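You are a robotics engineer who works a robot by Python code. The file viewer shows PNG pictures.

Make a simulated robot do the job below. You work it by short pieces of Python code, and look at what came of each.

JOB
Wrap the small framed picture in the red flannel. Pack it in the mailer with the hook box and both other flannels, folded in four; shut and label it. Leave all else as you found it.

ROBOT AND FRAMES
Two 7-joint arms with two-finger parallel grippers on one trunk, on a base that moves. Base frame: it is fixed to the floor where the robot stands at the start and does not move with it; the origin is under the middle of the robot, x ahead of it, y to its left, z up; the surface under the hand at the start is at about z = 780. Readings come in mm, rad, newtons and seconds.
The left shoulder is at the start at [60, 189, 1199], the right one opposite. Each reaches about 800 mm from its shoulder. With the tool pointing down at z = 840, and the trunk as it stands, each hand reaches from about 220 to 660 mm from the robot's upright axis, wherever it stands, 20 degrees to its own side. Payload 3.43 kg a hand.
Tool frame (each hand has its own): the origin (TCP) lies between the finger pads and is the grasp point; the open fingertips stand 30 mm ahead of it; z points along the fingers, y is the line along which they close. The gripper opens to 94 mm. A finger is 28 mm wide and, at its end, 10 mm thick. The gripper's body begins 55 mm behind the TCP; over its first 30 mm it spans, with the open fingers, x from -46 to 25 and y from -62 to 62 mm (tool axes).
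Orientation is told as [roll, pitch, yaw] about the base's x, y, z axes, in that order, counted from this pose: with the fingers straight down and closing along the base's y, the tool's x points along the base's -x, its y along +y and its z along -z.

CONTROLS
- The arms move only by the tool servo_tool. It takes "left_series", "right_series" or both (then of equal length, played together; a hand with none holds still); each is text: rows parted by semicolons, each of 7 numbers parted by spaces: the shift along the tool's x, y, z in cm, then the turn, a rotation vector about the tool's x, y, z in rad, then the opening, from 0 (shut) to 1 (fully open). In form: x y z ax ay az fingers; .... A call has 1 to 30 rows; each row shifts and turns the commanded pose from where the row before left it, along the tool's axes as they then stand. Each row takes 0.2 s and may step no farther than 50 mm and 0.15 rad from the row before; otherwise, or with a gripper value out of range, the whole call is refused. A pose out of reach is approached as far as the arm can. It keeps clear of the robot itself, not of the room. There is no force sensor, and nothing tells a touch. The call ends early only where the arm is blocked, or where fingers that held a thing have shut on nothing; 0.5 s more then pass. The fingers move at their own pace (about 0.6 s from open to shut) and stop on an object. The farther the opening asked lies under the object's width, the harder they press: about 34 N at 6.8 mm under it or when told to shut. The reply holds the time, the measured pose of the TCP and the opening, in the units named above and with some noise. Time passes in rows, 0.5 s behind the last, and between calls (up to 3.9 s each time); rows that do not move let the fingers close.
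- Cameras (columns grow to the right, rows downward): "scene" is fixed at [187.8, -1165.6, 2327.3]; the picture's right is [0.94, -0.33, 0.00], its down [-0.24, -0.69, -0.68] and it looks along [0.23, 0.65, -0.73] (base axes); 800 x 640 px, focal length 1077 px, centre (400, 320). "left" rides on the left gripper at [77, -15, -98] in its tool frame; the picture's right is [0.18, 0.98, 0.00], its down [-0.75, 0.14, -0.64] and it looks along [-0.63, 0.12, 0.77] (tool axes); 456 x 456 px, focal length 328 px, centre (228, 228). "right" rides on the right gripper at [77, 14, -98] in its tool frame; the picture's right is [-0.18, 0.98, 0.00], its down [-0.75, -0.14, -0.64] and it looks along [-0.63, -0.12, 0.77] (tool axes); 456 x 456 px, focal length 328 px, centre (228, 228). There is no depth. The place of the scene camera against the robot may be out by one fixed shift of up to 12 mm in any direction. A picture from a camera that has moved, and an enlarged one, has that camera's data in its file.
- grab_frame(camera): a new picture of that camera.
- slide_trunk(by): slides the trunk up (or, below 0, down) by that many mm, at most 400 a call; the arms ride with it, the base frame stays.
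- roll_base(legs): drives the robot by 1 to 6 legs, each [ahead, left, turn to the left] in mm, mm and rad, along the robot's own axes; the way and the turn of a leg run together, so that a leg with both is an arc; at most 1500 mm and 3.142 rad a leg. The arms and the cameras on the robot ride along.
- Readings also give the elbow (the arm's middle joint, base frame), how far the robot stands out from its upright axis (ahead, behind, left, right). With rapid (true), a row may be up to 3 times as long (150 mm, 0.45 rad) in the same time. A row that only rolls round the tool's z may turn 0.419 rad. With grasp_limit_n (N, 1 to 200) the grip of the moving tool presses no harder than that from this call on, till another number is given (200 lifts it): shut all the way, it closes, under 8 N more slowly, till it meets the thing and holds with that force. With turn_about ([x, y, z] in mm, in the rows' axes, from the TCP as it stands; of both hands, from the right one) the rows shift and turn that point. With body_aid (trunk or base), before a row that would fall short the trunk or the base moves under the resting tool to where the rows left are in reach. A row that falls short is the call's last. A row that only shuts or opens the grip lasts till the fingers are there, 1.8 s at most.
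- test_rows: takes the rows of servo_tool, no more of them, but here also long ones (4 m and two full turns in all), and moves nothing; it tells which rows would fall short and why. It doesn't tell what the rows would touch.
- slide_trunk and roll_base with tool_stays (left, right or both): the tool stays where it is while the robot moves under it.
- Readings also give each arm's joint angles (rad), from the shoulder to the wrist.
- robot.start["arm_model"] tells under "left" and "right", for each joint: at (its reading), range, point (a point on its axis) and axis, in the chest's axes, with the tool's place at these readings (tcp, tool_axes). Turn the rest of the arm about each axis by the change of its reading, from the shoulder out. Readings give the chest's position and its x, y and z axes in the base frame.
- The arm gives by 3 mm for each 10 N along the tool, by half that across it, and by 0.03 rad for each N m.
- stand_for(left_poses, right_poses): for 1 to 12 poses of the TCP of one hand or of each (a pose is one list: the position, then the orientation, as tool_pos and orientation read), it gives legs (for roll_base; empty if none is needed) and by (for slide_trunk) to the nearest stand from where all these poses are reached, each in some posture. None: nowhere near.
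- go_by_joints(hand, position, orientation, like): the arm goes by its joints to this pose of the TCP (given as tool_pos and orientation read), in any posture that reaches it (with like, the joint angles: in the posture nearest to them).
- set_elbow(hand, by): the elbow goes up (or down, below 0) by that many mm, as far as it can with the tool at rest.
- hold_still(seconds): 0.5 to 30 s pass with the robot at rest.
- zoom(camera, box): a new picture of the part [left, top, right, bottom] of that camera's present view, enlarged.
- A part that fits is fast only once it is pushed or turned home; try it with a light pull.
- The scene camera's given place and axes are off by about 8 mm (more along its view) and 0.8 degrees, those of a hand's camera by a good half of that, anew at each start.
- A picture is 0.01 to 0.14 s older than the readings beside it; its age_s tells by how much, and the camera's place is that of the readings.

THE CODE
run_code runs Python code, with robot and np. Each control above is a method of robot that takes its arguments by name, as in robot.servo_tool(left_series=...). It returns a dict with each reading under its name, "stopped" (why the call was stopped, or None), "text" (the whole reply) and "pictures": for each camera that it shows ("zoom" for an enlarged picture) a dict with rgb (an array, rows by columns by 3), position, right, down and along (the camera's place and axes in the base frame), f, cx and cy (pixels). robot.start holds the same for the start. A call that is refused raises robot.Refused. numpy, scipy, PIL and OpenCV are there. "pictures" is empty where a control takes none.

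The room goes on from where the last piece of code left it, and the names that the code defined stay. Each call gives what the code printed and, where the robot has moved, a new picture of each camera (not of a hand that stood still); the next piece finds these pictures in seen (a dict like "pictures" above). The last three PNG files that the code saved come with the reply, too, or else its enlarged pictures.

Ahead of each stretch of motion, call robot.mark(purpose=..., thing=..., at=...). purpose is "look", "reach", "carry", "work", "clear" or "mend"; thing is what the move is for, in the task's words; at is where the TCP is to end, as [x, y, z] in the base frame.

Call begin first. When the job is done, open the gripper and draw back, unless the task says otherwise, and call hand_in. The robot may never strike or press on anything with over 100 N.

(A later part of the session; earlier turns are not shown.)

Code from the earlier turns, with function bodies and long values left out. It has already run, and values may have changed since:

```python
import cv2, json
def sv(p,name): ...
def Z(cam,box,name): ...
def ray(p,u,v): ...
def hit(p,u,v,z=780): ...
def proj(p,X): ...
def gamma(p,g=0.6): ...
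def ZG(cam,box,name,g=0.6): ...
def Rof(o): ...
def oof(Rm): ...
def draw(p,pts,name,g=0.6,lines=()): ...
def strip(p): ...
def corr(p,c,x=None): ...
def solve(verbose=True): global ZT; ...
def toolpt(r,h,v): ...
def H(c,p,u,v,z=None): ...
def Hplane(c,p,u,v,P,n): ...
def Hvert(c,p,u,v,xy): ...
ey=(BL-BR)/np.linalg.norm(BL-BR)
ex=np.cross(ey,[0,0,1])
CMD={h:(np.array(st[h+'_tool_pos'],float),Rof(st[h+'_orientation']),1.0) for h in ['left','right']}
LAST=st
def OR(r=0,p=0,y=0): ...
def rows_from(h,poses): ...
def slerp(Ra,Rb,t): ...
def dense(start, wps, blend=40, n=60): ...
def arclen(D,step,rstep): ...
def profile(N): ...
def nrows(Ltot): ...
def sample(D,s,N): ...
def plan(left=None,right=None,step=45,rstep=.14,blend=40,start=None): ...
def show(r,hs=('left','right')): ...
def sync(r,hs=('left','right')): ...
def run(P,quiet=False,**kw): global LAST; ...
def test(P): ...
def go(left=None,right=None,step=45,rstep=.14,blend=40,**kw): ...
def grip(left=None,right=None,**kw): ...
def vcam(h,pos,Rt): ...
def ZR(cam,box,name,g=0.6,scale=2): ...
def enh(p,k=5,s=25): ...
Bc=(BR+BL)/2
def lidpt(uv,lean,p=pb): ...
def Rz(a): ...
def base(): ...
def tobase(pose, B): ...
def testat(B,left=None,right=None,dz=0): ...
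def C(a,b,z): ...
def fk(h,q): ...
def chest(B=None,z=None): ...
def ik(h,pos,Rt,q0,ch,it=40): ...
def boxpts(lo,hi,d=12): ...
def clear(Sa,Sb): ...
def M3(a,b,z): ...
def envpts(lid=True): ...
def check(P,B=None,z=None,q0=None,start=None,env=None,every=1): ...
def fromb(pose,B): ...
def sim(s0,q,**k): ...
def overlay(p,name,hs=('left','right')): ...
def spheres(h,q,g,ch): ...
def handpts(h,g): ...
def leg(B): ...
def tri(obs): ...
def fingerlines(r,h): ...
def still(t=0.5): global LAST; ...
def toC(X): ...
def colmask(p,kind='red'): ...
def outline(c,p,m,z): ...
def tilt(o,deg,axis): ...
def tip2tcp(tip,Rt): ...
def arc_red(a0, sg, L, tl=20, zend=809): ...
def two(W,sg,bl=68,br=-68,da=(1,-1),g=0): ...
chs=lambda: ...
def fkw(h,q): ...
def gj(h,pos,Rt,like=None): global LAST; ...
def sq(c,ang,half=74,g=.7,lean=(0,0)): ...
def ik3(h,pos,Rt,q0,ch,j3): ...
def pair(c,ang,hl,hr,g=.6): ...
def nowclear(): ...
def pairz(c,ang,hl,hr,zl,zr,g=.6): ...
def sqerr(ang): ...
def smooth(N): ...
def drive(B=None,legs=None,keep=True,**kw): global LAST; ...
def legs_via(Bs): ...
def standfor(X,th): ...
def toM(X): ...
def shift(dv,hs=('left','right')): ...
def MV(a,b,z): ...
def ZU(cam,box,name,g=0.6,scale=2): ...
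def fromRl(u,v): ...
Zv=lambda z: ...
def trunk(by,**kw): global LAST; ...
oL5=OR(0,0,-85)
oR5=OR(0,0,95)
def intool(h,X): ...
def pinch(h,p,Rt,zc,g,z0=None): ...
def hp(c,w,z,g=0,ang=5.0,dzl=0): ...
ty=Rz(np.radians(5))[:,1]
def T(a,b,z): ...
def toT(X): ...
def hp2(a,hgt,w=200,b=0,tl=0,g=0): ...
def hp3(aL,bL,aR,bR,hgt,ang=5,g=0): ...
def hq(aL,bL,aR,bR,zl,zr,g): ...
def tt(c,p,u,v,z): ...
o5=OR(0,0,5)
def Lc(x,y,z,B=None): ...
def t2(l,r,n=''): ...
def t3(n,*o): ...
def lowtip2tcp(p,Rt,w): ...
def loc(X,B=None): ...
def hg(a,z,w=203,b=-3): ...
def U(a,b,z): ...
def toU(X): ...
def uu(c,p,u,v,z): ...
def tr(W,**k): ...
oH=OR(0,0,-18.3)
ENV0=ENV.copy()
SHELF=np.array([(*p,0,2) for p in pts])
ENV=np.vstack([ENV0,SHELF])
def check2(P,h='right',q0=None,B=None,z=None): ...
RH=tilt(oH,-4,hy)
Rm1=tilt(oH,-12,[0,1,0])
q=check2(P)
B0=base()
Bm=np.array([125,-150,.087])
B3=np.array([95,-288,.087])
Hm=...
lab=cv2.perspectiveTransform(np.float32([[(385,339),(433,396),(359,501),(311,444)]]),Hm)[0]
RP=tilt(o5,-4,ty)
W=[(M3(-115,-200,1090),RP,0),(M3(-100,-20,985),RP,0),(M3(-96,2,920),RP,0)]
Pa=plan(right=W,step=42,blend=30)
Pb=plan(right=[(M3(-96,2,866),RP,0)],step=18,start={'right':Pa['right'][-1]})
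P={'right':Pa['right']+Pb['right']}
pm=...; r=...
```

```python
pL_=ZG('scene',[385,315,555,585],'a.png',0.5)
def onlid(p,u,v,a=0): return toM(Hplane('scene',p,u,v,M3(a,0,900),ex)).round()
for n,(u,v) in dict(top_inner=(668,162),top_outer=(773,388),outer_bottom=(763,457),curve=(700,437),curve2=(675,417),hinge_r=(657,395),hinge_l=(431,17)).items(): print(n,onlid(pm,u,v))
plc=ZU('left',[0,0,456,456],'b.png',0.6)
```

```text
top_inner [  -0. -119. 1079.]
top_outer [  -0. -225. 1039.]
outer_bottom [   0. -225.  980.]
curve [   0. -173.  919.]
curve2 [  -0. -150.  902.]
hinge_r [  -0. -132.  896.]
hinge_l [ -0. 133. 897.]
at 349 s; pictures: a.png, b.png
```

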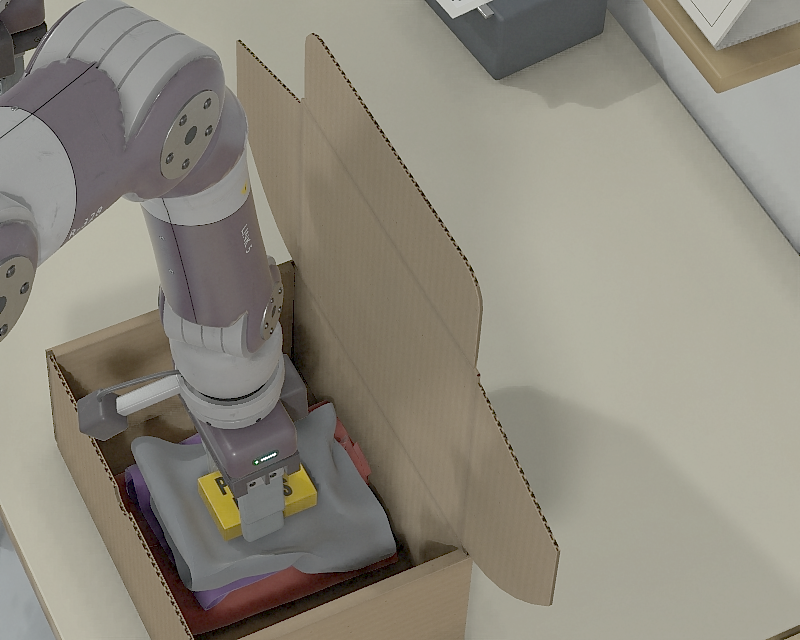

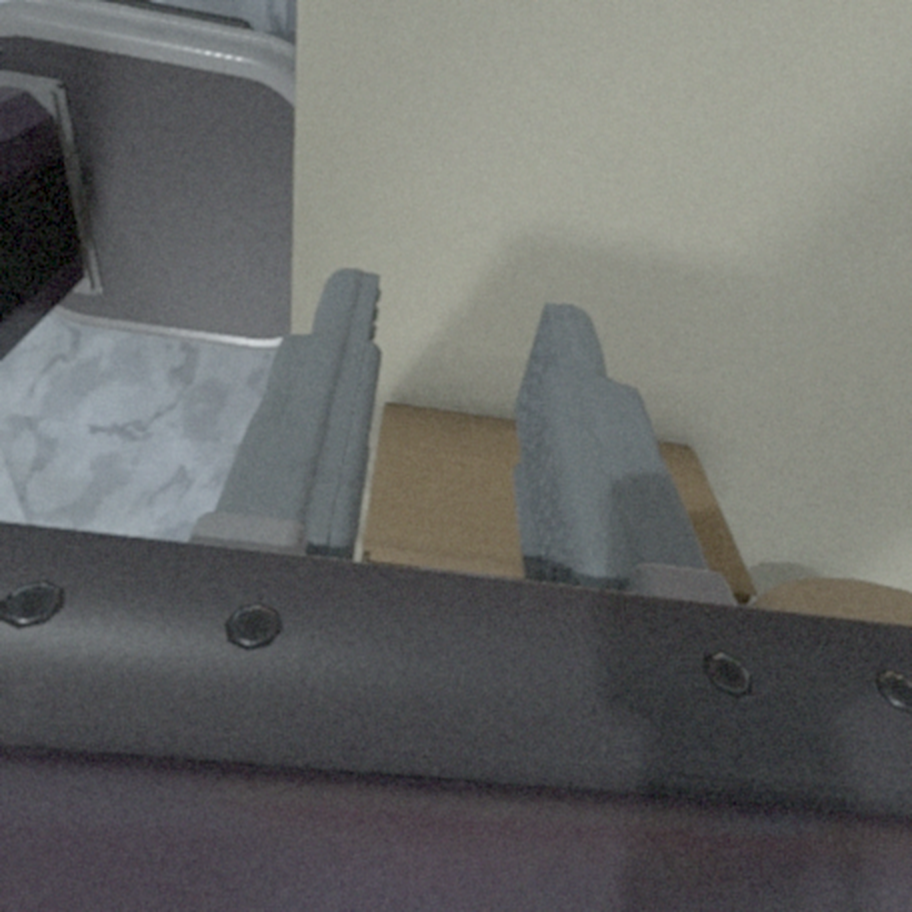

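```python
for n,(u,v) in dict(Lw_top_outer=(237,40),Lw_top_inner=(303,102),Lw_out_bot=(244,125),flapL_top=(313,33),flapL_side=(305,48),flapR_top=(470,265),flapR_side=(481,305),Rw_top_inner=(478,374),Rw_top_outer=(559,548),Rw_out_bot=(551,604),hingeR=(468,550),hingeL=(294,261),crease_mid=(400,250)).items(): print(n,onlid(pL_,u,v))
for n,(u,v) in dict(FL=(47,352),).items(): print(n,toM(H('scene',pL_,u,v,898)))
for n,(u,v) in dict(FL=(115,131),FR=(315,532),BR=(657,392),BL=(431,17),FLin=(126,139),FRin=(316,521),notchL=(203,310),notchR=(222,345)).items(): print(n,toM(H('scene',pm,u,v,898)).round(1))
print(loc(M3(0,0,0)))
```

```text
Lw_top_outer [  -0.  229. 1036.]
Lw_top_inner [   0.  124. 1078.]
Lw_out_bot [ -0. 218. 958.]
flapL_top [   0.  112. 1156.]
flapL_side [  -0.  123. 1132.]
flapR_top [   0.  -98. 1162.]
flapR_side [  -0. -114. 1142.]
Rw_top_inner [  -0. -119. 1080.]
Rw_top_outer [  -0. -223. 1040.]
Rw_out_bot [  -0. -224.  979.]
hingeR [  -0. -129.  900.]
hingeL [  0. 133. 899.]
crease_mid [   0.  -16. 1082.]
FL [-189.3  133.1  898. ]
FL [-188.3  133.7  898. ]
FR [-188.5 -130.7  898. ]
BR [   0.1 -131.2  898. ]
BL [ -0.4 132.5 898. ]
FLin [-184.9  126.3  898. ]
FRin [-185.6 -125.5  898. ]
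notchL [-189.     9.5  898. ]
notchR [-188.3  -13.9  898. ]
[515.5   1.2   0. ]
at 349 s; pictures: none, as the robot has not moved
```

```python
def wingpose(h,ang,r=80,z=1050,g=0,da=0):
    a=np.radians(ang)
    if h=='right': return (M3(da-r*np.sin(a),-119-r*np.cos(a),z),OR(0,0,95-ang),g)
    return (M3(da-r*np.sin(a),123+r*np.cos(a),z),OR(0,0,-85+ang),g)
pe=CMD['right'][0]
P0={'right':[(pe,RP,.62),(pe+Zv(14),RP,.62)],'left':[CMD['left']]*2}
P1=plan(right=[(M3(-96,0,935),o5,.62),(M3(-95,-120,1050),OR(0,0,50),.45),(M3(-55,-199,1115),oR5,.36),wingpose('right',0,z=1110,g=.36)],
        left=[(M3(-80,225,1100),oL5,.36),wingpose('left',0,z=1110,g=.36)],start={'right':P0['right'][-1],'left':CMD['left']},step=42,blend=30)
P={h:P0[h]+P1[h] for h in P0}
q=check(P); test(P)
Pw={h:[wingpose(h,0,z=z_,g=.36) for z_ in (1080,1050)]+[wingpose(h,a) for a in np.linspace(0,120,16)] for h in ('left','right')}
check(Pw,q0=q,env=np.vstack([SHELF,ENV0[(ENV0[:,4]==0)|(np.abs((ENV0[:,:3]-Bc*[1,1,0])@ey-2)<121)]]))
```

```text
17 rows {'arms': (179, 3, 'elbow', 'elbow'), 'envright': (7, 15, 'finger', 'lid'), 'lowright': (919, 0, 'body'), 'envleft': (5, 14, 'finger', 'lid'), 'lowleft': (1055, 0, 'body')}
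17 rows: every row is in reach
18 rows {'arms': (1, 17, 'cam', 'cam'), 'envleft': (15, 17, 'body', 'lid'), 'lowleft': (1105, 17, 'body'), 'envright': (15, 17, 'body', 'lid'), 'lowright': (1105, 13, 'body')}
at 349 s; pictures: scene
```

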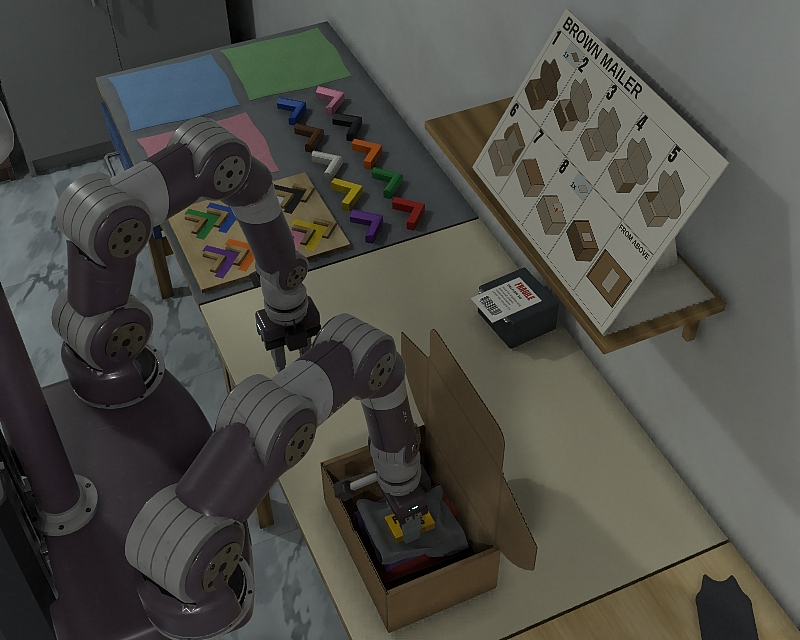

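```python
robot.mark(purpose='clear',thing='hook box',at=(pe+Zv(70)).tolist())
r=run({h:P[h][:4] for h in P},quiet=True)
robot.mark(purpose='reach',thing='mailer lid wings',at=wingpose('right',0)[0].tolist())
r=run({h:P[h][4:] for h in P})
pl=ZU('left',[0,0,456,456],'b.png',0.55)
pr=ZU('right',[0,0,456,456],'c.png',0.55)
```

```text
right [ 627.8 -442.  1110.3] [ 0.1  0.2 95. ] w 34.2 err [1.2 1.2 0.3] j [0.02, 0.74, 0.1, 1.57, -0.0, 0.73, -1.58]
left [ 591.4  -41.4 1109.7] [ -0.1   0.  -84.8] w 33.4 err [-0.   1.3 -0.3] j [0.04, 0.48, 0.64, 1.2, -0.0, 0.82, -1.6]
t 354.1 stopped None base [95.8, -292.0, 0.089] chest z 1297.8
at 354 s; pictures: scene, right, left, b.png, c.png
```

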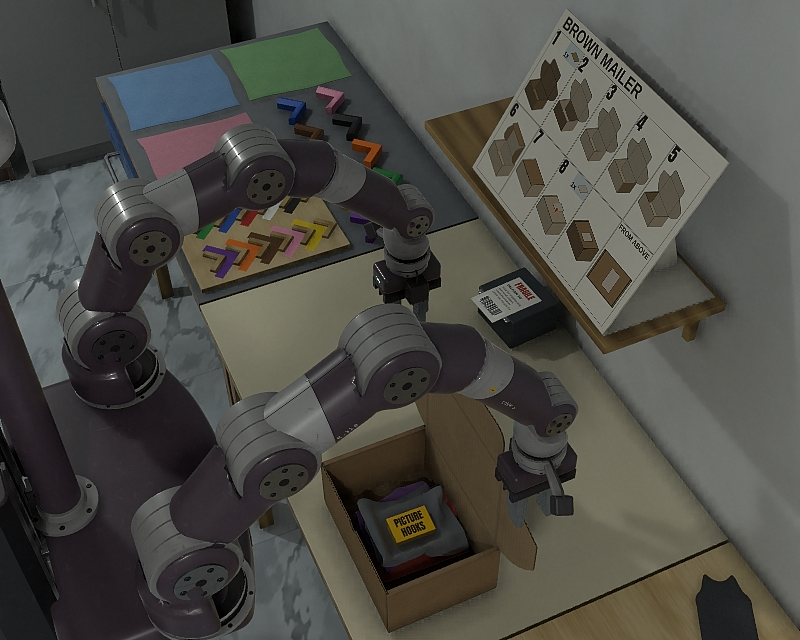

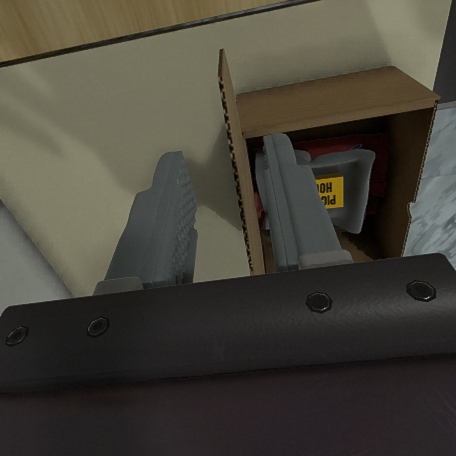

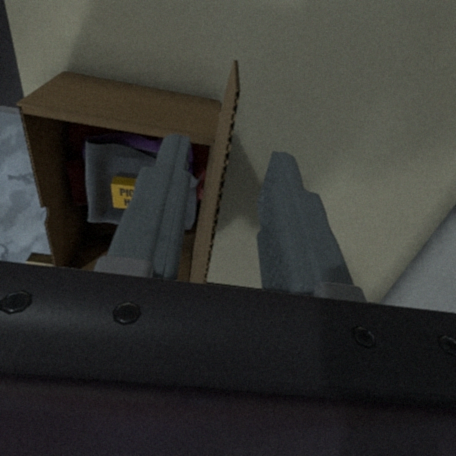

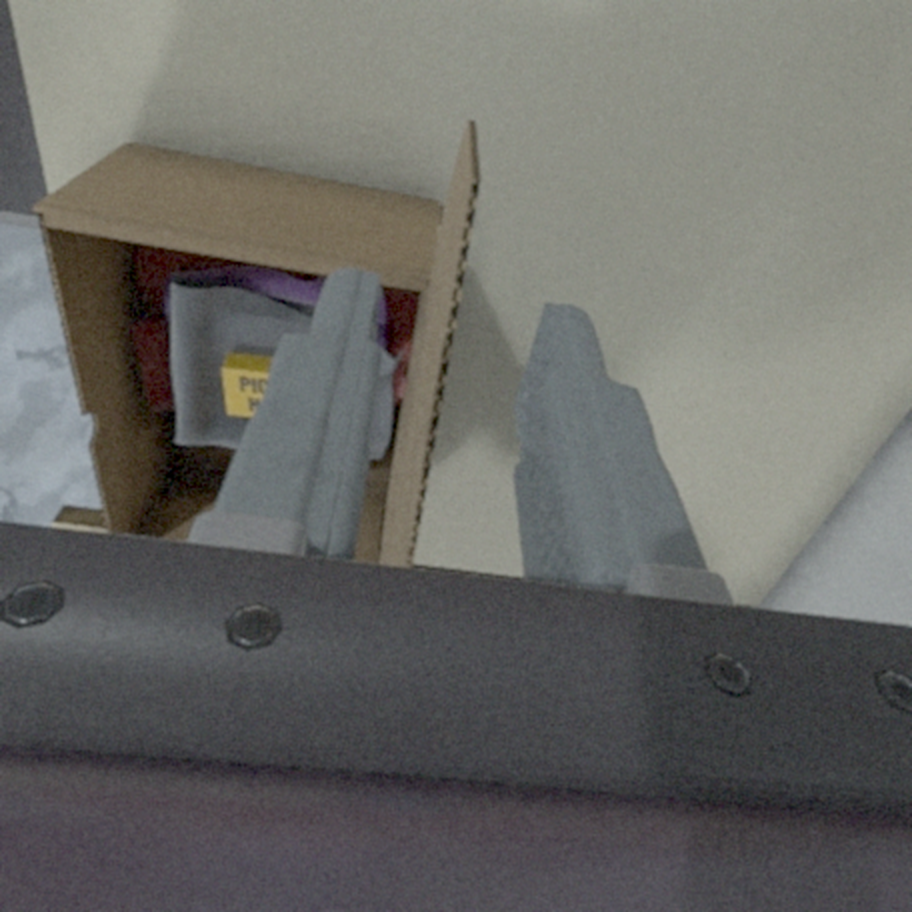

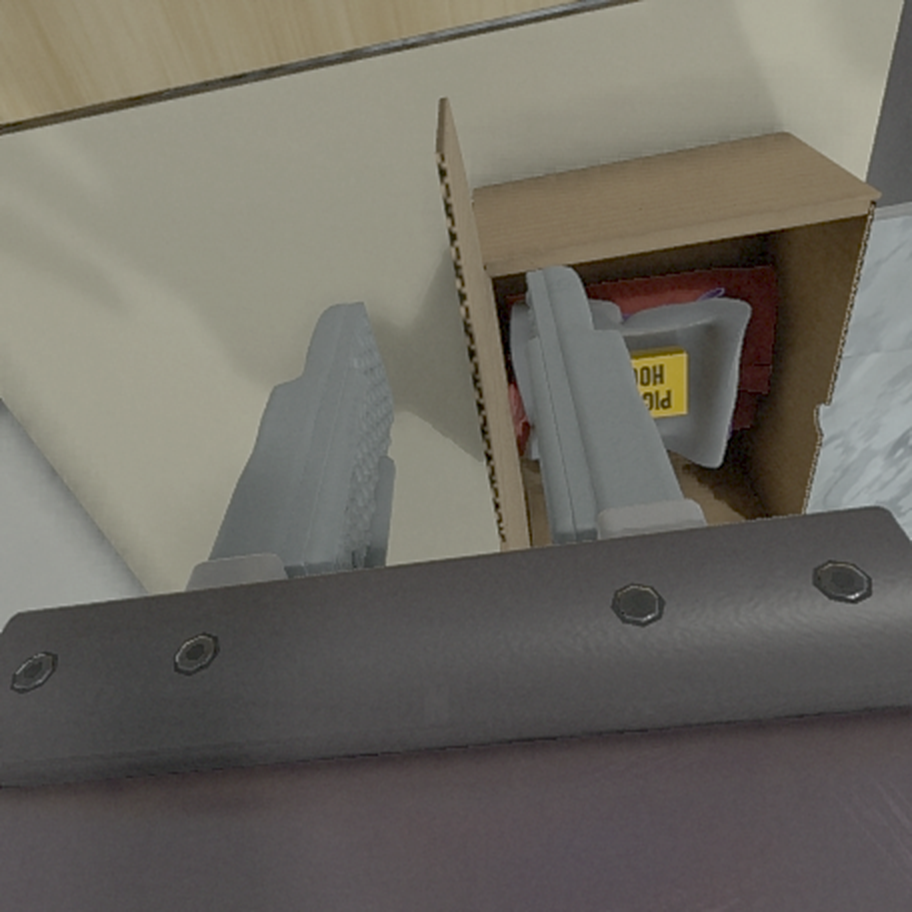

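```python
for n,c,p,uvh,uvs in (('R top outer','right',pr,(440,152),(558,548)),('R out bot','right',pr,(444,100),(550,604)),('L top outer','left',pl,(477,181),(238,41))):
    X,e=tri([(c,p,uvh),('scene',pL_,uvs)]); print(n,toM(X).round(1),e,intool(c,X).round(1))
print('R',toM(Hplane('right',pr,440,152,M3(0,-224,0),ey)),toM(Hplane('right',pr,503,540,M3(0,-150,0),ey)),toM(H('right',pr,503,540,1068)))
print('L',toM(Hplane('left',pl,477,181,M3(0,229,0),ey)),toM(H('left',pl,413,560,1068)))
print('box R',[toM(H('right',pr,u,v,898)).round(1) for u,v in ((878,196),(485,262),(872,204))],'box L',[toM(H('left',pl,u,v,898)).round(1) for u,v in ((35,208),(430,278))])
for h in CMD: print(h,toM(LAST[h+'_tool_pos']))
```

```text
R top outer [  -1.6 -227.6 1045.3] [1.9, 1.9] [29.5  2.7 65.1]
R out bot [  -1.  -226.5  981.9] [1.1, 1.1] [ 28.2   2.  128.5]
L top outer [   1.4  228.1 1035.7] [1.0, 1.0] [23.7  1.5 74. ]
R [   1.  -224.  1025.5] [  -1.2 -150.  1096.2] [   1.4 -119.6 1068. ]
L [   2.   229.  1039.8] [   3.5  118.4 1068. ]
box R [array([-186.3, -134.6,  898. ]), array([  -1.9, -136.8,  898. ]), array([-184.4, -131.2,  898. ])] box L [array([-186.6,  136.4,  898. ]), array([  0.9, 136.2, 898. ])]
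left [   0.1  204.3 1109.7]
right [   1.3 -197.9 1110.3]
at 354 s; pictures: none, as the robot has not moved
```

```python
def wingpose(h,ang,r=80,z=1050,g=0,da=0):
    a=np.radians(ang)
    if h=='right': return (M3(da-.5-r*np.sin(a),-121-r*np.cos(a),z),OR(0,0,95-ang),g)
    return (M3(da+2-r*np.sin(a),121+r*np.cos(a),z),OR(0,0,-85+ang),g)
HS=('left','right')
r=run({h:[wingpose(h,0,z=z_,g=g_) for z_,g_ in ((1090,.36),(1066,.3),(1050,.2),(1050,.2),(1050,0))] for h in HS},grasp_limit_n=12)
robot.mark(purpose='work',thing='mailer lid wings (fold inward)',at=wingpose('right',112)[0].tolist())
if all(1.8<r[h+'_gripper_width']<7 for h in HS):
    r=run({h:[wingpose(h,a,da=3*min(1,a/20)) for a in (3,9,16,23,30,37,44,50)] for h in HS})
pm=ZG('scene',[300,300,560,640],'a.png',0.5)
pl=ZU('left',[0,0,456,456],'b.png',0.55)
pr=ZU('right',[0,0,456,456],'c.png',0.55)
```

```text
left [ 593.9  -42.6 1049.5] [  0.    0.  -84.8] w 6.5 err [ 0.3  1.9 -0.5] j [0.03, 0.61, 0.68, 1.15, 0.0, 0.7, -1.6]
right [ 627.6 -444.8 1049.8] [ 0.3  0.2 95. ] w 6.3 err [ 1.3  0.4 -0.2] j [0.02, 0.85, 0.16, 1.53, -0.0, 0.61, -1.59]
t 356.5 stopped None base [95.8, -292.0, 0.089] chest z 1297.7
left [ 538.3  -76.4 1049.7] [  0.2   0.  -34.8] w 6.5 err [ 0.2  1.7 -0.3] j [-0.04, 0.41, 0.8, 1.38, -0.01, 0.55, -0.65]
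right [ 566.2 -421.4 1049.7] [-0.2  0.2 44.9] w 6.1 err [ 0.5  0.5 -0.3] j [-0.04, 0.68, 0.26, 1.76, -0.01, 0.44, -0.64]
t 358.6 stopped None base [95.8, -292.0, 0.089] chest z 1297.7
at 359 s; pictures: scene, right, left, a.png, b.png, c.png
```

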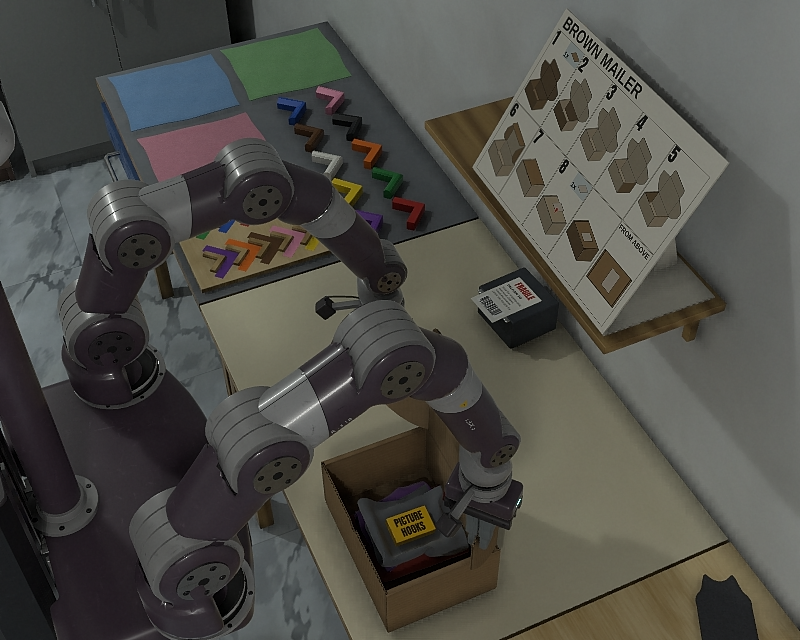

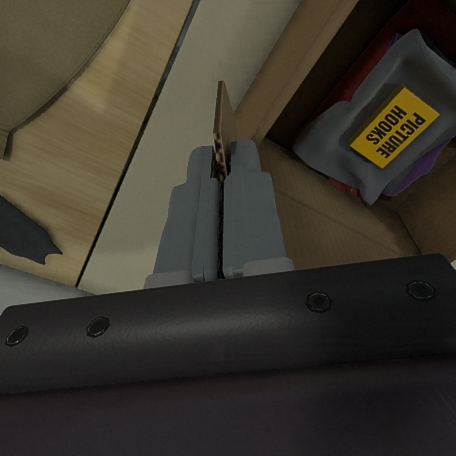

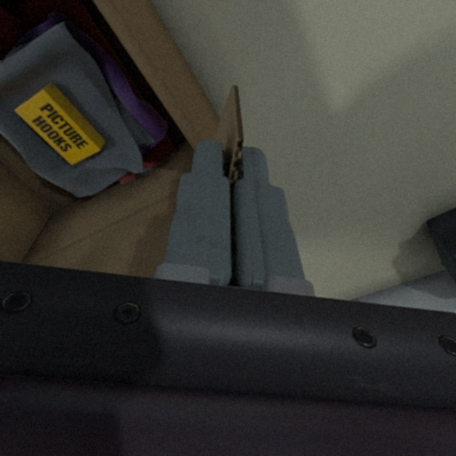

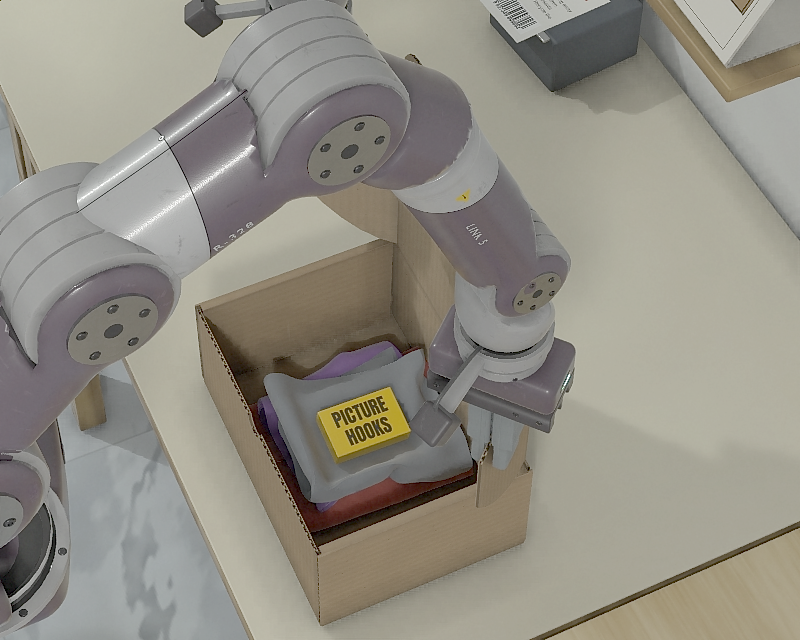

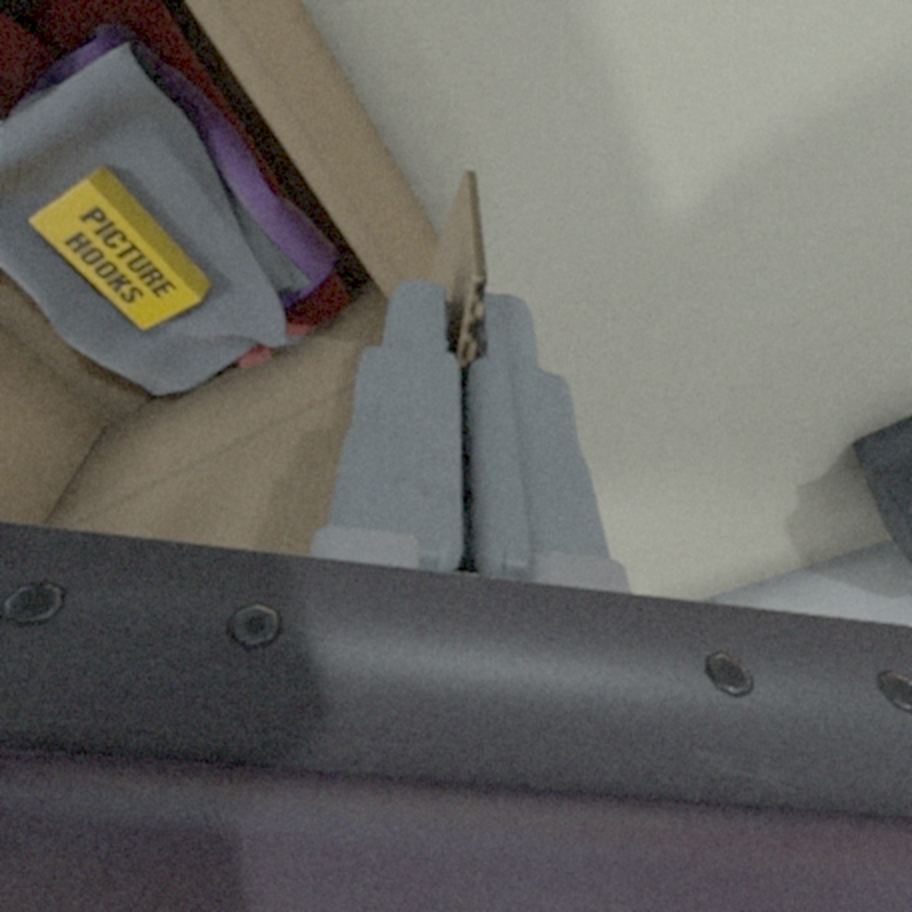

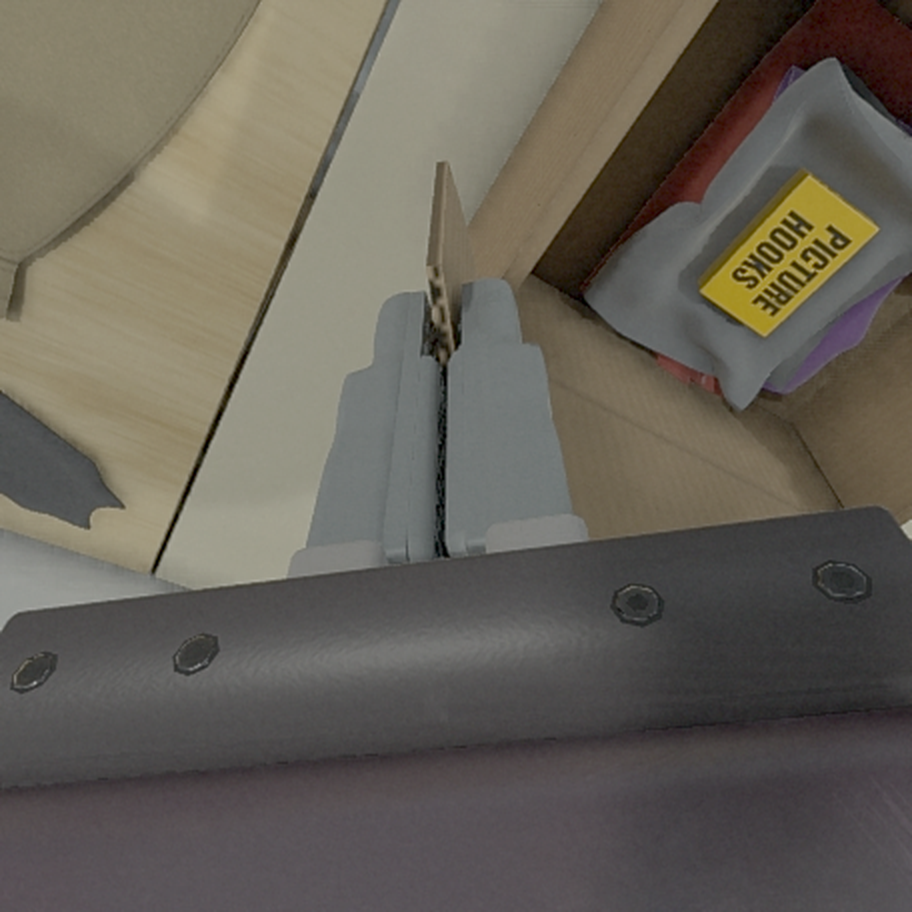

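```python
Pw={h:[wingpose(h,a,da=3) for a in (55,62,69.5,77,84.5,92,99.5,106,110,112)]+[wingpose(h,112,da=3),wingpose(h,112,da=3,g=.6)] for h in HS}
ENVW=np.vstack([SHELF,ENV0[(ENV0[:,4]==0)|(np.abs((ENV0[:,:3]-Bc*[1,1,0])@ey-2)<121)]])
check(Pw,env=ENVW); r=test(Pw)
if 'every row' in r['text']:
    r=run(Pw)
    pm=ZG('scene',[300,300,560,640],'a.png',0.5)
    pl=ZU('left',[0,0,456,456],'b.png',0.55)
    pr=ZU('right',[0,0,456,456],'c.png',0.55)
```

```text
12 rows {'arms': (41, 9, 'cam', 'cam'), 'envleft': (14, 9, 'body', 'lid'), 'lowleft': (1105, 7, 'body'), 'envright': (17, 11, 'body', 'lid'), 'lowright': (1105, 5, 'body')}
12 rows: every row is in reach
left [ 532.7 -158.5 1049.7] [ 0.2  0.2 26.9] w 56.5 err [ 0.4  1.8 -0.3] j [-0.24, 0.42, 0.79, 1.38, -0.0, 0.56, 0.63]
right [ 546.4 -341.3 1049.9] [  0.   -0.1 -17.1] w 56.5 err [ 0.6  0.6 -0.1] j [-0.25, 0.67, 0.28, 1.76, -0.0, 0.43, 0.65]
t 361.4 stopped None base [95.8, -292.0, 0.089] chest z 1297.8
at 361 s; pictures: scene, right, left, a.png, b.png, c.png
```

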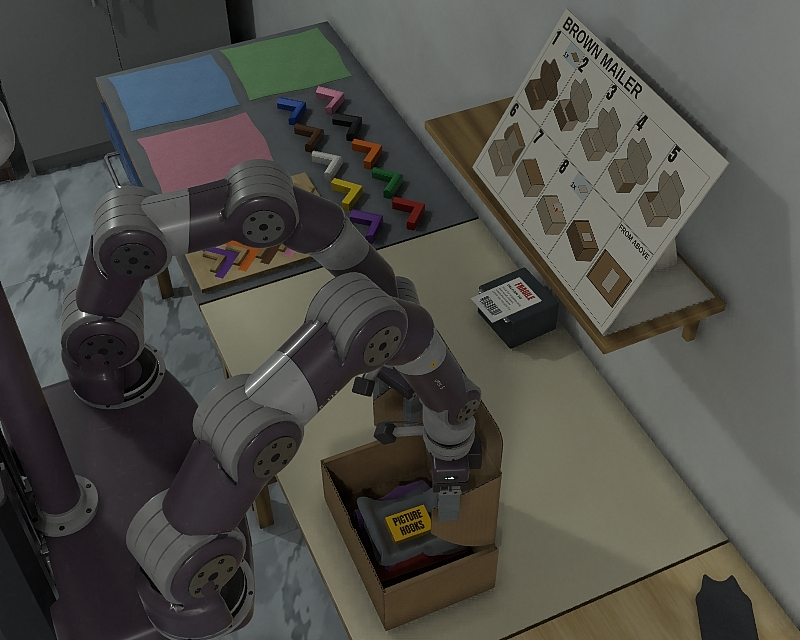

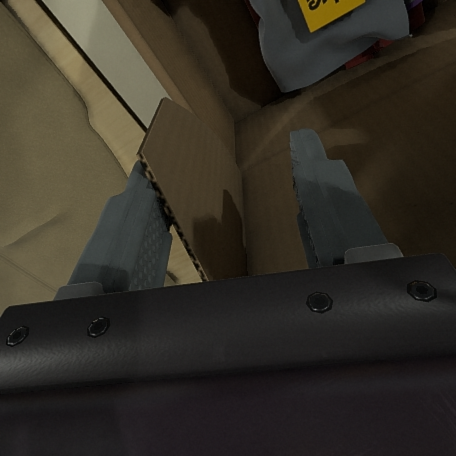

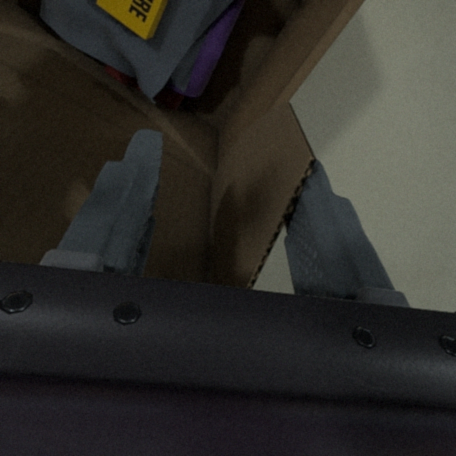

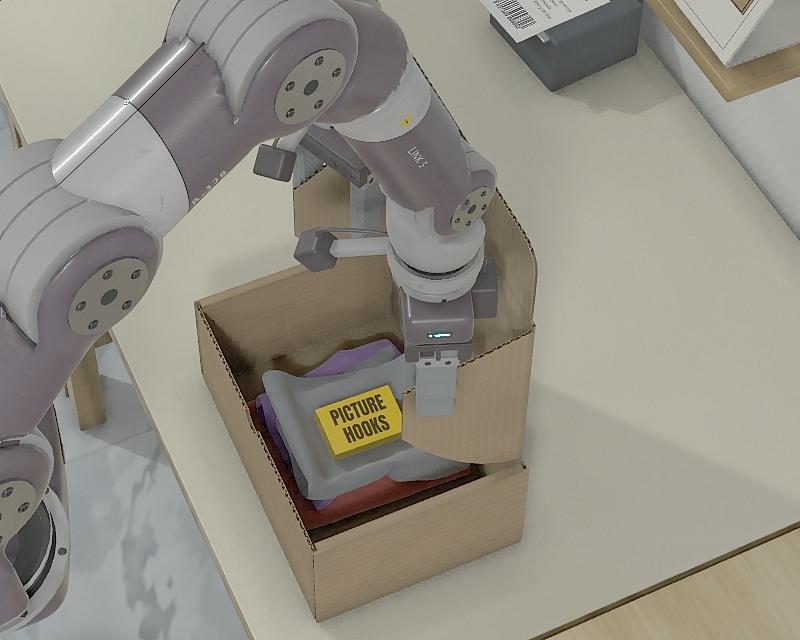

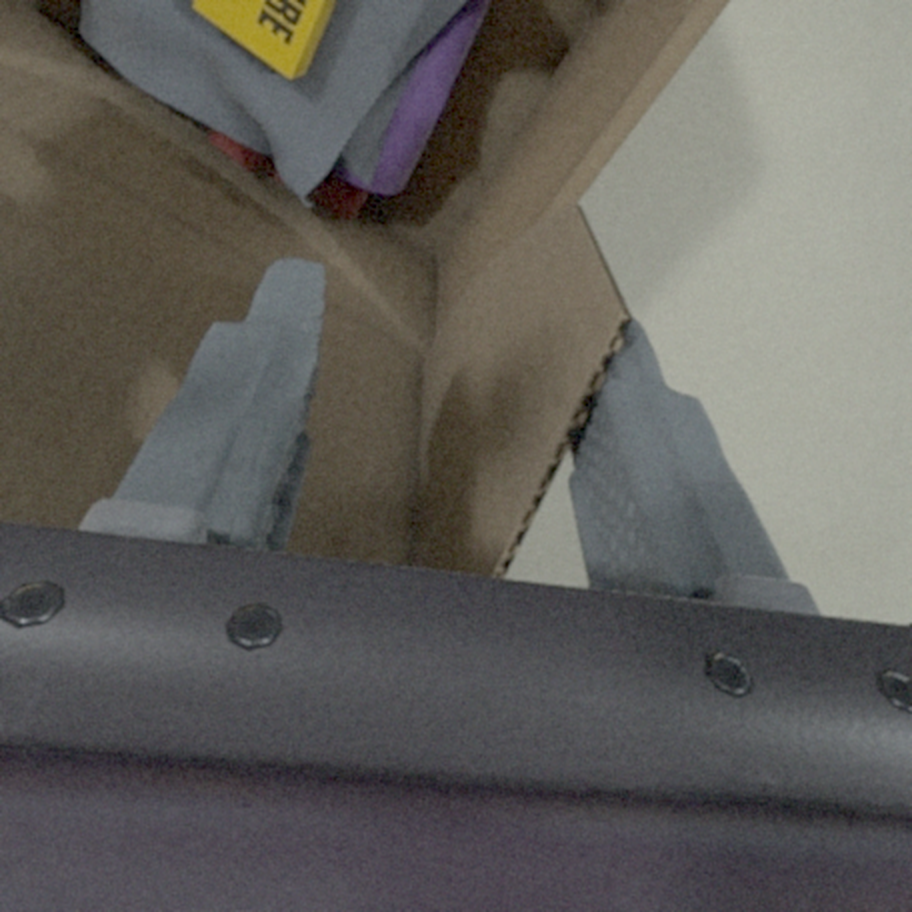

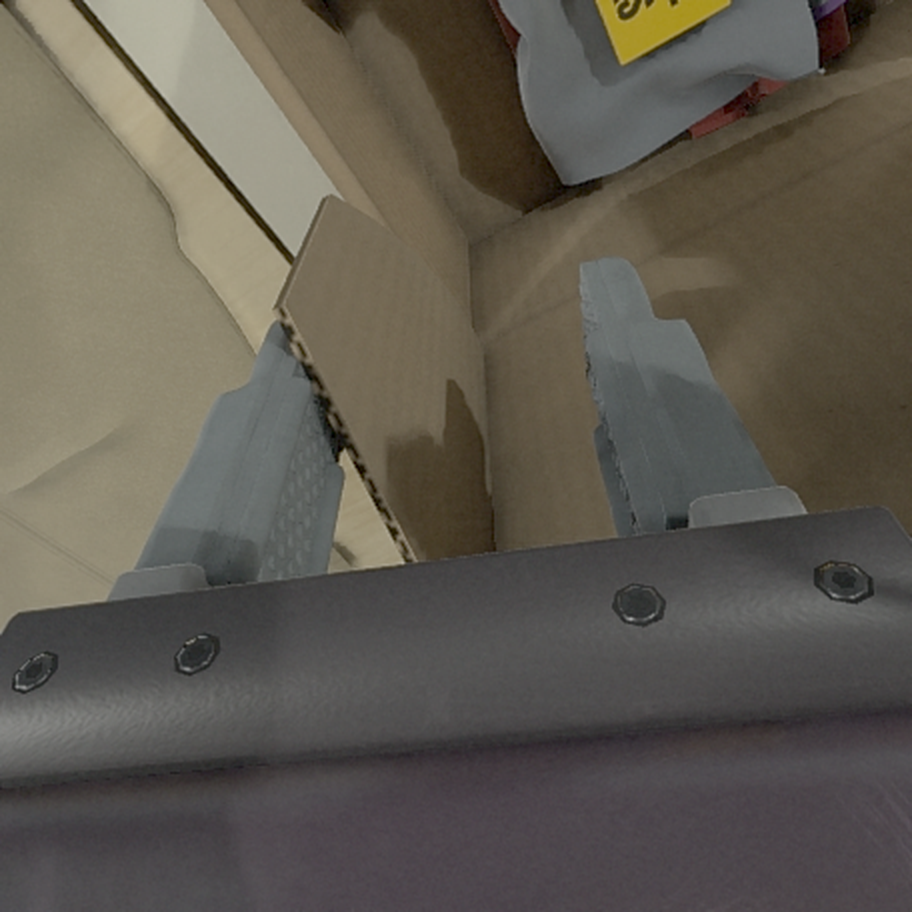

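```python
pm=ZG('scene',[310,420,520,635],'a.png',0.5)
print(pm['rgb'].shape)
print('R cam wing',[toM(H('right',pr,u,v,z)).round(1) for u,v,z in ((278,308,1039),(328,196,980),(470,243,785))])
print('L cam wing',[toM(H('left',pl,u,v,z)).round(1) for u,v,z in ((630,318,1039),(580,204,980))])
```

```text
(640, 800, 3)
R cam wing [array([-104.9, -106.8, 1039. ]), array([-104.9, -106.3,  980. ]), array([  -5.6, -122.1,  785. ])]
L cam wing [array([-102.4,  110.4, 1039. ]), array([-102.7,  109.6,  980. ])]
at 361 s; pictures: a.png
```

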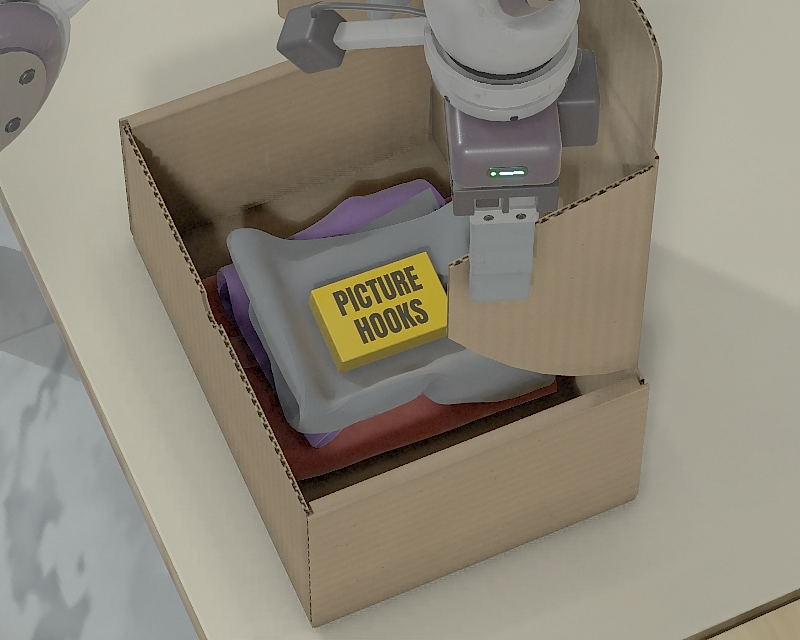

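```python
cn={n:toM(H('scene',pm,u,v,898)) for n,(u,v) in dict(FL=(120,121),FR=(309,515),BR=(649,381)).items()}
for n in cn: print(n,cn[n].round(1))
print('lid top R',toM(H('scene',pm,657,156,1079)),'wing',toM(H('scene',pm,448,266,1039)),toM(H('scene',pm,448,338,980)))
dB=np.mean([cn['FL']-[-188.3,133.7,898],cn['FR']-[-188.5,-130.7,898],cn['BR']-[0.1,-131.2,898]],axis=0); print(dB)
def LP(th,r,h,b):   # point on lid frame -> world
    t=np.radians(th); return M3(dB[0]-h*np.sin(t)-r*np.cos(t),dB[1]+b,897+h*np.cos(t)-r*np.sin(t))
def holdpose(h,th,ang=96,gam=12,r=102,hh=118,g=0):
    s=-1 if h=='right' else 1; a=np.radians(ang); b0=(-121 if h=='right' else 121)
    tip=LP(th,r*np.sin(a),hh,b0+s*r*np.cos(a))
    Rt=tilt(Rz(np.radians(s*(ang-90)))@tilt(o5,-gam,ey),-th,ey)
    return tip2tcp(tip,Rt),Rt,g
for dx,zc in ((0,1298),(0,1408),(-120,1298),(-160,1298)):
    Bt=base()+[dx*ex[0],dx*ex[1],0]; ch=chest(Bt,zc); out=[]
    for h in HS:
        q=np.array(LAST[h+'_joint angles']); 
        for th in (0,10,20,35):
            p,Rt,_=holdpose(h,th); q,e=ik(h,p,Rt,q,ch,it=80)
            if th in (0,35): out.append((h,th,round(e),q.round(2).tolist(),fk(h,q)[0][5].round().tolist()))
    print(dx,zc); [print('  ',o) for o in out]
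```

```text
FL [-187.4  138.5  898. ]
FR [-191.1 -126.7  898. ]
BR [  -0.3 -129.7  898. ]
lid top R [  -1.3 -116.4 1079. ] wing [-106.9 -106.9 1039. ] [-107.1 -109.6  980. ]
[-0.7  3.4  0. ]
0 1298
   ('left', 0, 0, [-0.26, 0.16, 1.03, 1.58, -0.38, 0.2, 0.73], [366.0, 108.0, -53.0])
   ('left', 35, 101, [-0.57, -0.08, 1.4, 1.56, -1.8, 0.45, 2.41], [271.0, 52.0, -89.0])
   ('right', 0, 0, [-0.27, 0.38, 0.67, 1.82, -0.78, 0.11, 1.15], [365.0, -102.0, -53.0])
   ('right', 35, 0, [-0.57, 0.34, 1.55, 1.51, 0.5, -1.03, 0.25], [193.0, -102.0, -202.0])
0 1408
   ('left', 0, 0, [-0.26, 0.3, 1.54, 0.95, -0.43, 0.18, 0.78], [366.0, 108.0, -163.0])
   ('left', 35, 92, [-0.69, 0.94, 1.54, 0.52, -1.87, 0.65, 2.61], [270.0, 15.0, -314.0])
   ('right', 0, 0, [-0.27, 0.45, 1.23, 1.24, -1.14, 0.08, 1.51], [365.0, -102.0, -163.0])
   ('right', 35, 181, [-0.29, 0.6, 1.23, 1.08, -1.14, 0.05, 1.51], [376.0, -95.0, -198.0])
-120 1298
   ('left', 0, 0, [-0.19, 0.56, 0.74, 1.2, -0.14, 0.44, 0.41], [486.0, 108.0, -53.0])
   ('left', 35, 57, [-0.39, 0.4, 1.46, 0.93, -2.12, 0.45, 2.55], [363.0, 64.0, -174.0])
   ('right', 0, 0, [-0.2, 0.8, 0.24, 1.57, -0.19, 0.34, 0.47], [486.0, -103.0, -53.0])
   ('right', 35, 0, [-0.33, 0.36, 1.58, 1.04, 0.42, -0.67, -0.01], [313.0, -102.0, -202.0])
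-160 1298
   ('left', 0, 0, [-0.17, 0.71, 0.65, 1.04, -0.11, 0.55, 0.36], [526.0, 108.0, -53.0])
   ('left', 35, 80, [-0.19, 0.28, 1.61, 0.66, -1.08, 0.07, 1.37], [415.0, 120.0, -135.0])
   ('right', 0, 0, [-0.18, 0.92, 0.17, 1.4, -0.13, 0.46, 0.4], [525.0, -103.0, -53.0])
   ('right', 35, 120, [-0.17, 0.74, 0.55, 1.42, 2.28, 0.01, -1.96], [467.0, -117.0, -100.0])
at 361 s; pictures: none, as the robot has not moved
```

```python
Bc_old,ex_old,ey_old=Bc.copy(),ex.copy(),ey.copy()
Bc=M3(1.7,2.3,Bc[2]); hd=4.15; ex=Rz(np.radians(hd))[:,0]; ey=Rz(np.radians(hd))[:,1]; oM=OR(0,0,hd); dB=np.zeros(3)
def holdpose(h,th,ang=96,gam=12,r=102,hh=118,g=0):
    s=-1 if h=='right' else 1; a=np.radians(ang); b0=(-120.5 if h=='right' else 119)
    tip=LP(th,r*np.sin(a),hh,b0+s*r*np.cos(a))
    Rt=tilt(Rz(np.radians(s*(ang-90)))@tilt(oM,-gam,ey),-th,ey)
    return tip2tcp(tip,Rt),Rt,g
def seqs(gl=-5):
    ths=np.linspace(0,35,8)
    R_=[CMD['right']]+[holdpose('right',t) for t in ths]
    L_=[CMD['left']]+[holdpose('left',t,gam=gl,r=90,hh=120) for t in ths]
    return L_,R_
for dx,dy in ((0,0),(0,75),(-80,75),(-120,75),(-120,0),(-80,40)):
    Bt=base()+np.r_[(dx*ex+dy*ey)[:2],0]; L_,R_=seqs(); print(dx,dy,end=': '); testat(Bt,L_,R_)
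```

```text
0 0: left hand would fall short: row 7, 9 (row 7: joint 3 at its end (1 is at the shoulder); short by 5.0 mm and 0.035 rad; another posture of the arm reaches the last pose; with body_aid the robot looks for a place from which the rows are in reach)
right hand would fall short: row 7, 8, 9 (row 7: joint 3, 7 at its end (1 is at the shoulder); short by 14.0 mm and 0.07 rad; the last pose is in reach with the trunk moved by 50.0 mm; with body_aid the robot looks for a place from which the rows are in reach)
0 75: right hand would fall short: row 6, 7, 8, 9 (row 6: joint 2, 3, 7 at its end (1 is at the shoulder); short by 16.0 mm and 0.087 rad; the last pose is in reach with the trunk moved by 50.0 mm; with body_aid the robot looks for a place from which the rows are in reach)
-80 75: right hand would fall short: row 7, 8, 9 (row 7: joint 3, 5, 7 at its end (1 is at the shoulder); short by 15.0 mm and 0.087 rad; another posture of the arm reaches the last pose; with body_aid the robot looks for a place from which the rows are in reach)
-120 75: right hand would fall short: row 6, 7, 8, 9 (row 6: joint 3 at its end (1 is at the shoulder); short by 7.0 mm and 0.035 rad; another posture of the arm reaches the last pose; with body_aid the robot looks for a place from which the rows are in reach)
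-120 0: left hand would fall short: row 9 (row 9: joint 3 at its end (1 is at the shoulder); short by 6.0 mm and 0.035 rad; another posture of the arm reaches the last pose; with body_aid the robot looks for a place from which the rows are in reach)
right hand would fall short: row 9 (row 9: joint 3, 7 at its end (1 is at the shoulder); short by 9.0 mm and 0.052 rad; another posture of the arm reaches the last pose; with body_aid the robot looks for a place from which the rows are in reach)
-80 40: right hand would fall short: row 6, 8, 9 (row 6: joint 3 at its end (1 is at the shoulder); short by 14.0 mm and 0.07 rad; another posture of the arm reaches the last pose; with body_aid the robot looks for a place from which the rows are in reach)
at 361 s; pictures: scene
```

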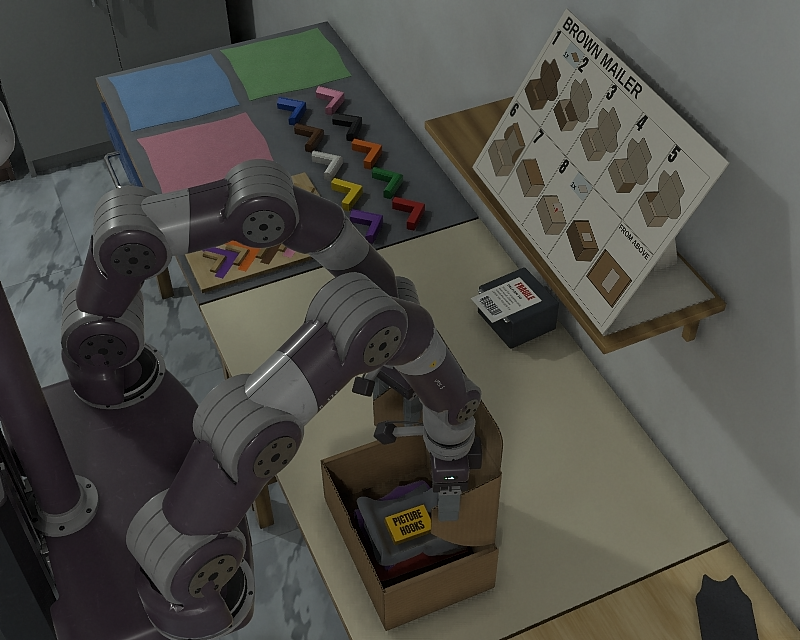

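```python
import io,contextlib
def tq(B,L_,R_,dz=0):
    with contextlib.redirect_stdout(io.StringIO()): r=testat(B,L_,R_,dz)
    t=r['text']; return 'OK' if 'every row' in t else ' | '.join(s[:75] for s in t.split('\n') if 'short' in s)
for dx,dy,dz in ((0,0,-100),(0,0,-160),(-60,0,-100),(-60,0,-160),(-120,0,-60),(-120,0,-120),(-160,0,0),(-160,0,-60),(-200,0,0)):
    Bt=base()+np.r_[(dx*ex+dy*ey)[:2],0]; L_,R_=seqs(); print(dx,dy,dz,tq(Bt,L_,R_,dz))
    ch=chest(Bt,1298+dz); o=[]
    for h,W in (('left',L_),('right',R_)):
        q=np.array(LAST[h+'_joint angles'])
        for w in W: q,e=ik(h,w[0],w[1],q,ch,it=80)
        o.append((round(e),q.round(2).tolist()))
    print('     ',o)
```

```text
0 0 -100 left hand would fall short: row 8 (row 8: joint 2 at its end (1 is at the s | right hand would fall short: row 8, 9 (row 8: joint 2, 7 at its end (1 is a
      [(19, [-0.37, -0.26, 1.32, 1.75, -2.07, 0.22, 2.5]), (44, [-0.66, -0.25, 1.37, 1.82, -2.08, 0.62, 2.8])]
0 0 -160 right hand would fall short: row 9 (row 9: joint 2, 7 at its end (1 is at t
      [(25, [-0.31, -0.26, 0.96, 1.98, -1.26, 0.12, 1.62]), (30, [-0.65, -0.18, 1.04, 2.11, -2.18, 0.67, 2.91])]
-60 0 -100 OK
      [(0, [-0.27, -0.22, 1.43, 1.5, -2.13, 0.14, 2.46]), (18, [-0.45, -0.25, 1.48, 1.67, -2.43, 0.59, 2.96])]
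-60 0 -160 left hand would fall short: row 1, 2 (row 1: joint 6 at its end (1 is at th
      [(0, [-0.27, 0.16, 0.54, 2.12, -2.6, 0.23, 2.93]), (13, [-0.46, -0.19, 1.19, 1.88, -2.38, 0.58, 2.91])]
-120 0 -60 OK
      [(0, [-0.23, 0.27, 1.1, 1.42, -2.61, 0.19, 2.9]), (15, [-0.37, 0.12, 1.5, 1.24, -2.49, 0.56, 2.94])]
-120 0 -120 left hand would fall short: row 1, 2 (row 1: joint 6 at its end (1 is at th | right hand would fall short: row 1 (row 1: joint 6 at its end (1 is at the 
      [(0, [-0.23, -0.06, 1.31, 1.31, -0.96, 0.12, 1.24]), (0, [-0.33, -0.22, 1.61, 1.33, -2.46, 0.45, 2.86])]
-160 0 0 left hand would fall short: row 2 (row 2: joint 6 at its end (1 is at the s
      [(0, [-0.2, 0.4, 1.48, 0.73, -1.43, 0.08, 1.7]), (12, [-0.32, 0.47, 1.5, 0.87, -2.55, 0.53, 2.94])]
-160 0 -60 left hand would fall short: row 1, 2 (row 1: joint 6 at its end (1 is at th | right hand would fall short: row 1 (row 1: joint 6 at its end (1 is at the 
      [(0, [-0.2, 0.22, 1.37, 0.97, -0.96, 0.1, 1.22]), (0, [-0.29, 0.13, 1.64, 0.97, -2.56, 0.45, 2.92])]
-200 0 0 left hand would fall short: row 1, 2, 3 (row 1: joint 6 at its end (1 is at | right hand would fall short: row 1 (row 1: joint 6 at its end (1 is at the 
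      [(0, [-0.18, 0.57, 1.34, 0.62, -0.65, 0.12, 0.9]), (0, [-0.25, 0.52, 1.59, 0.57, -2.56, 0.4, 2.89])]
at 361 s; pictures: scene
```

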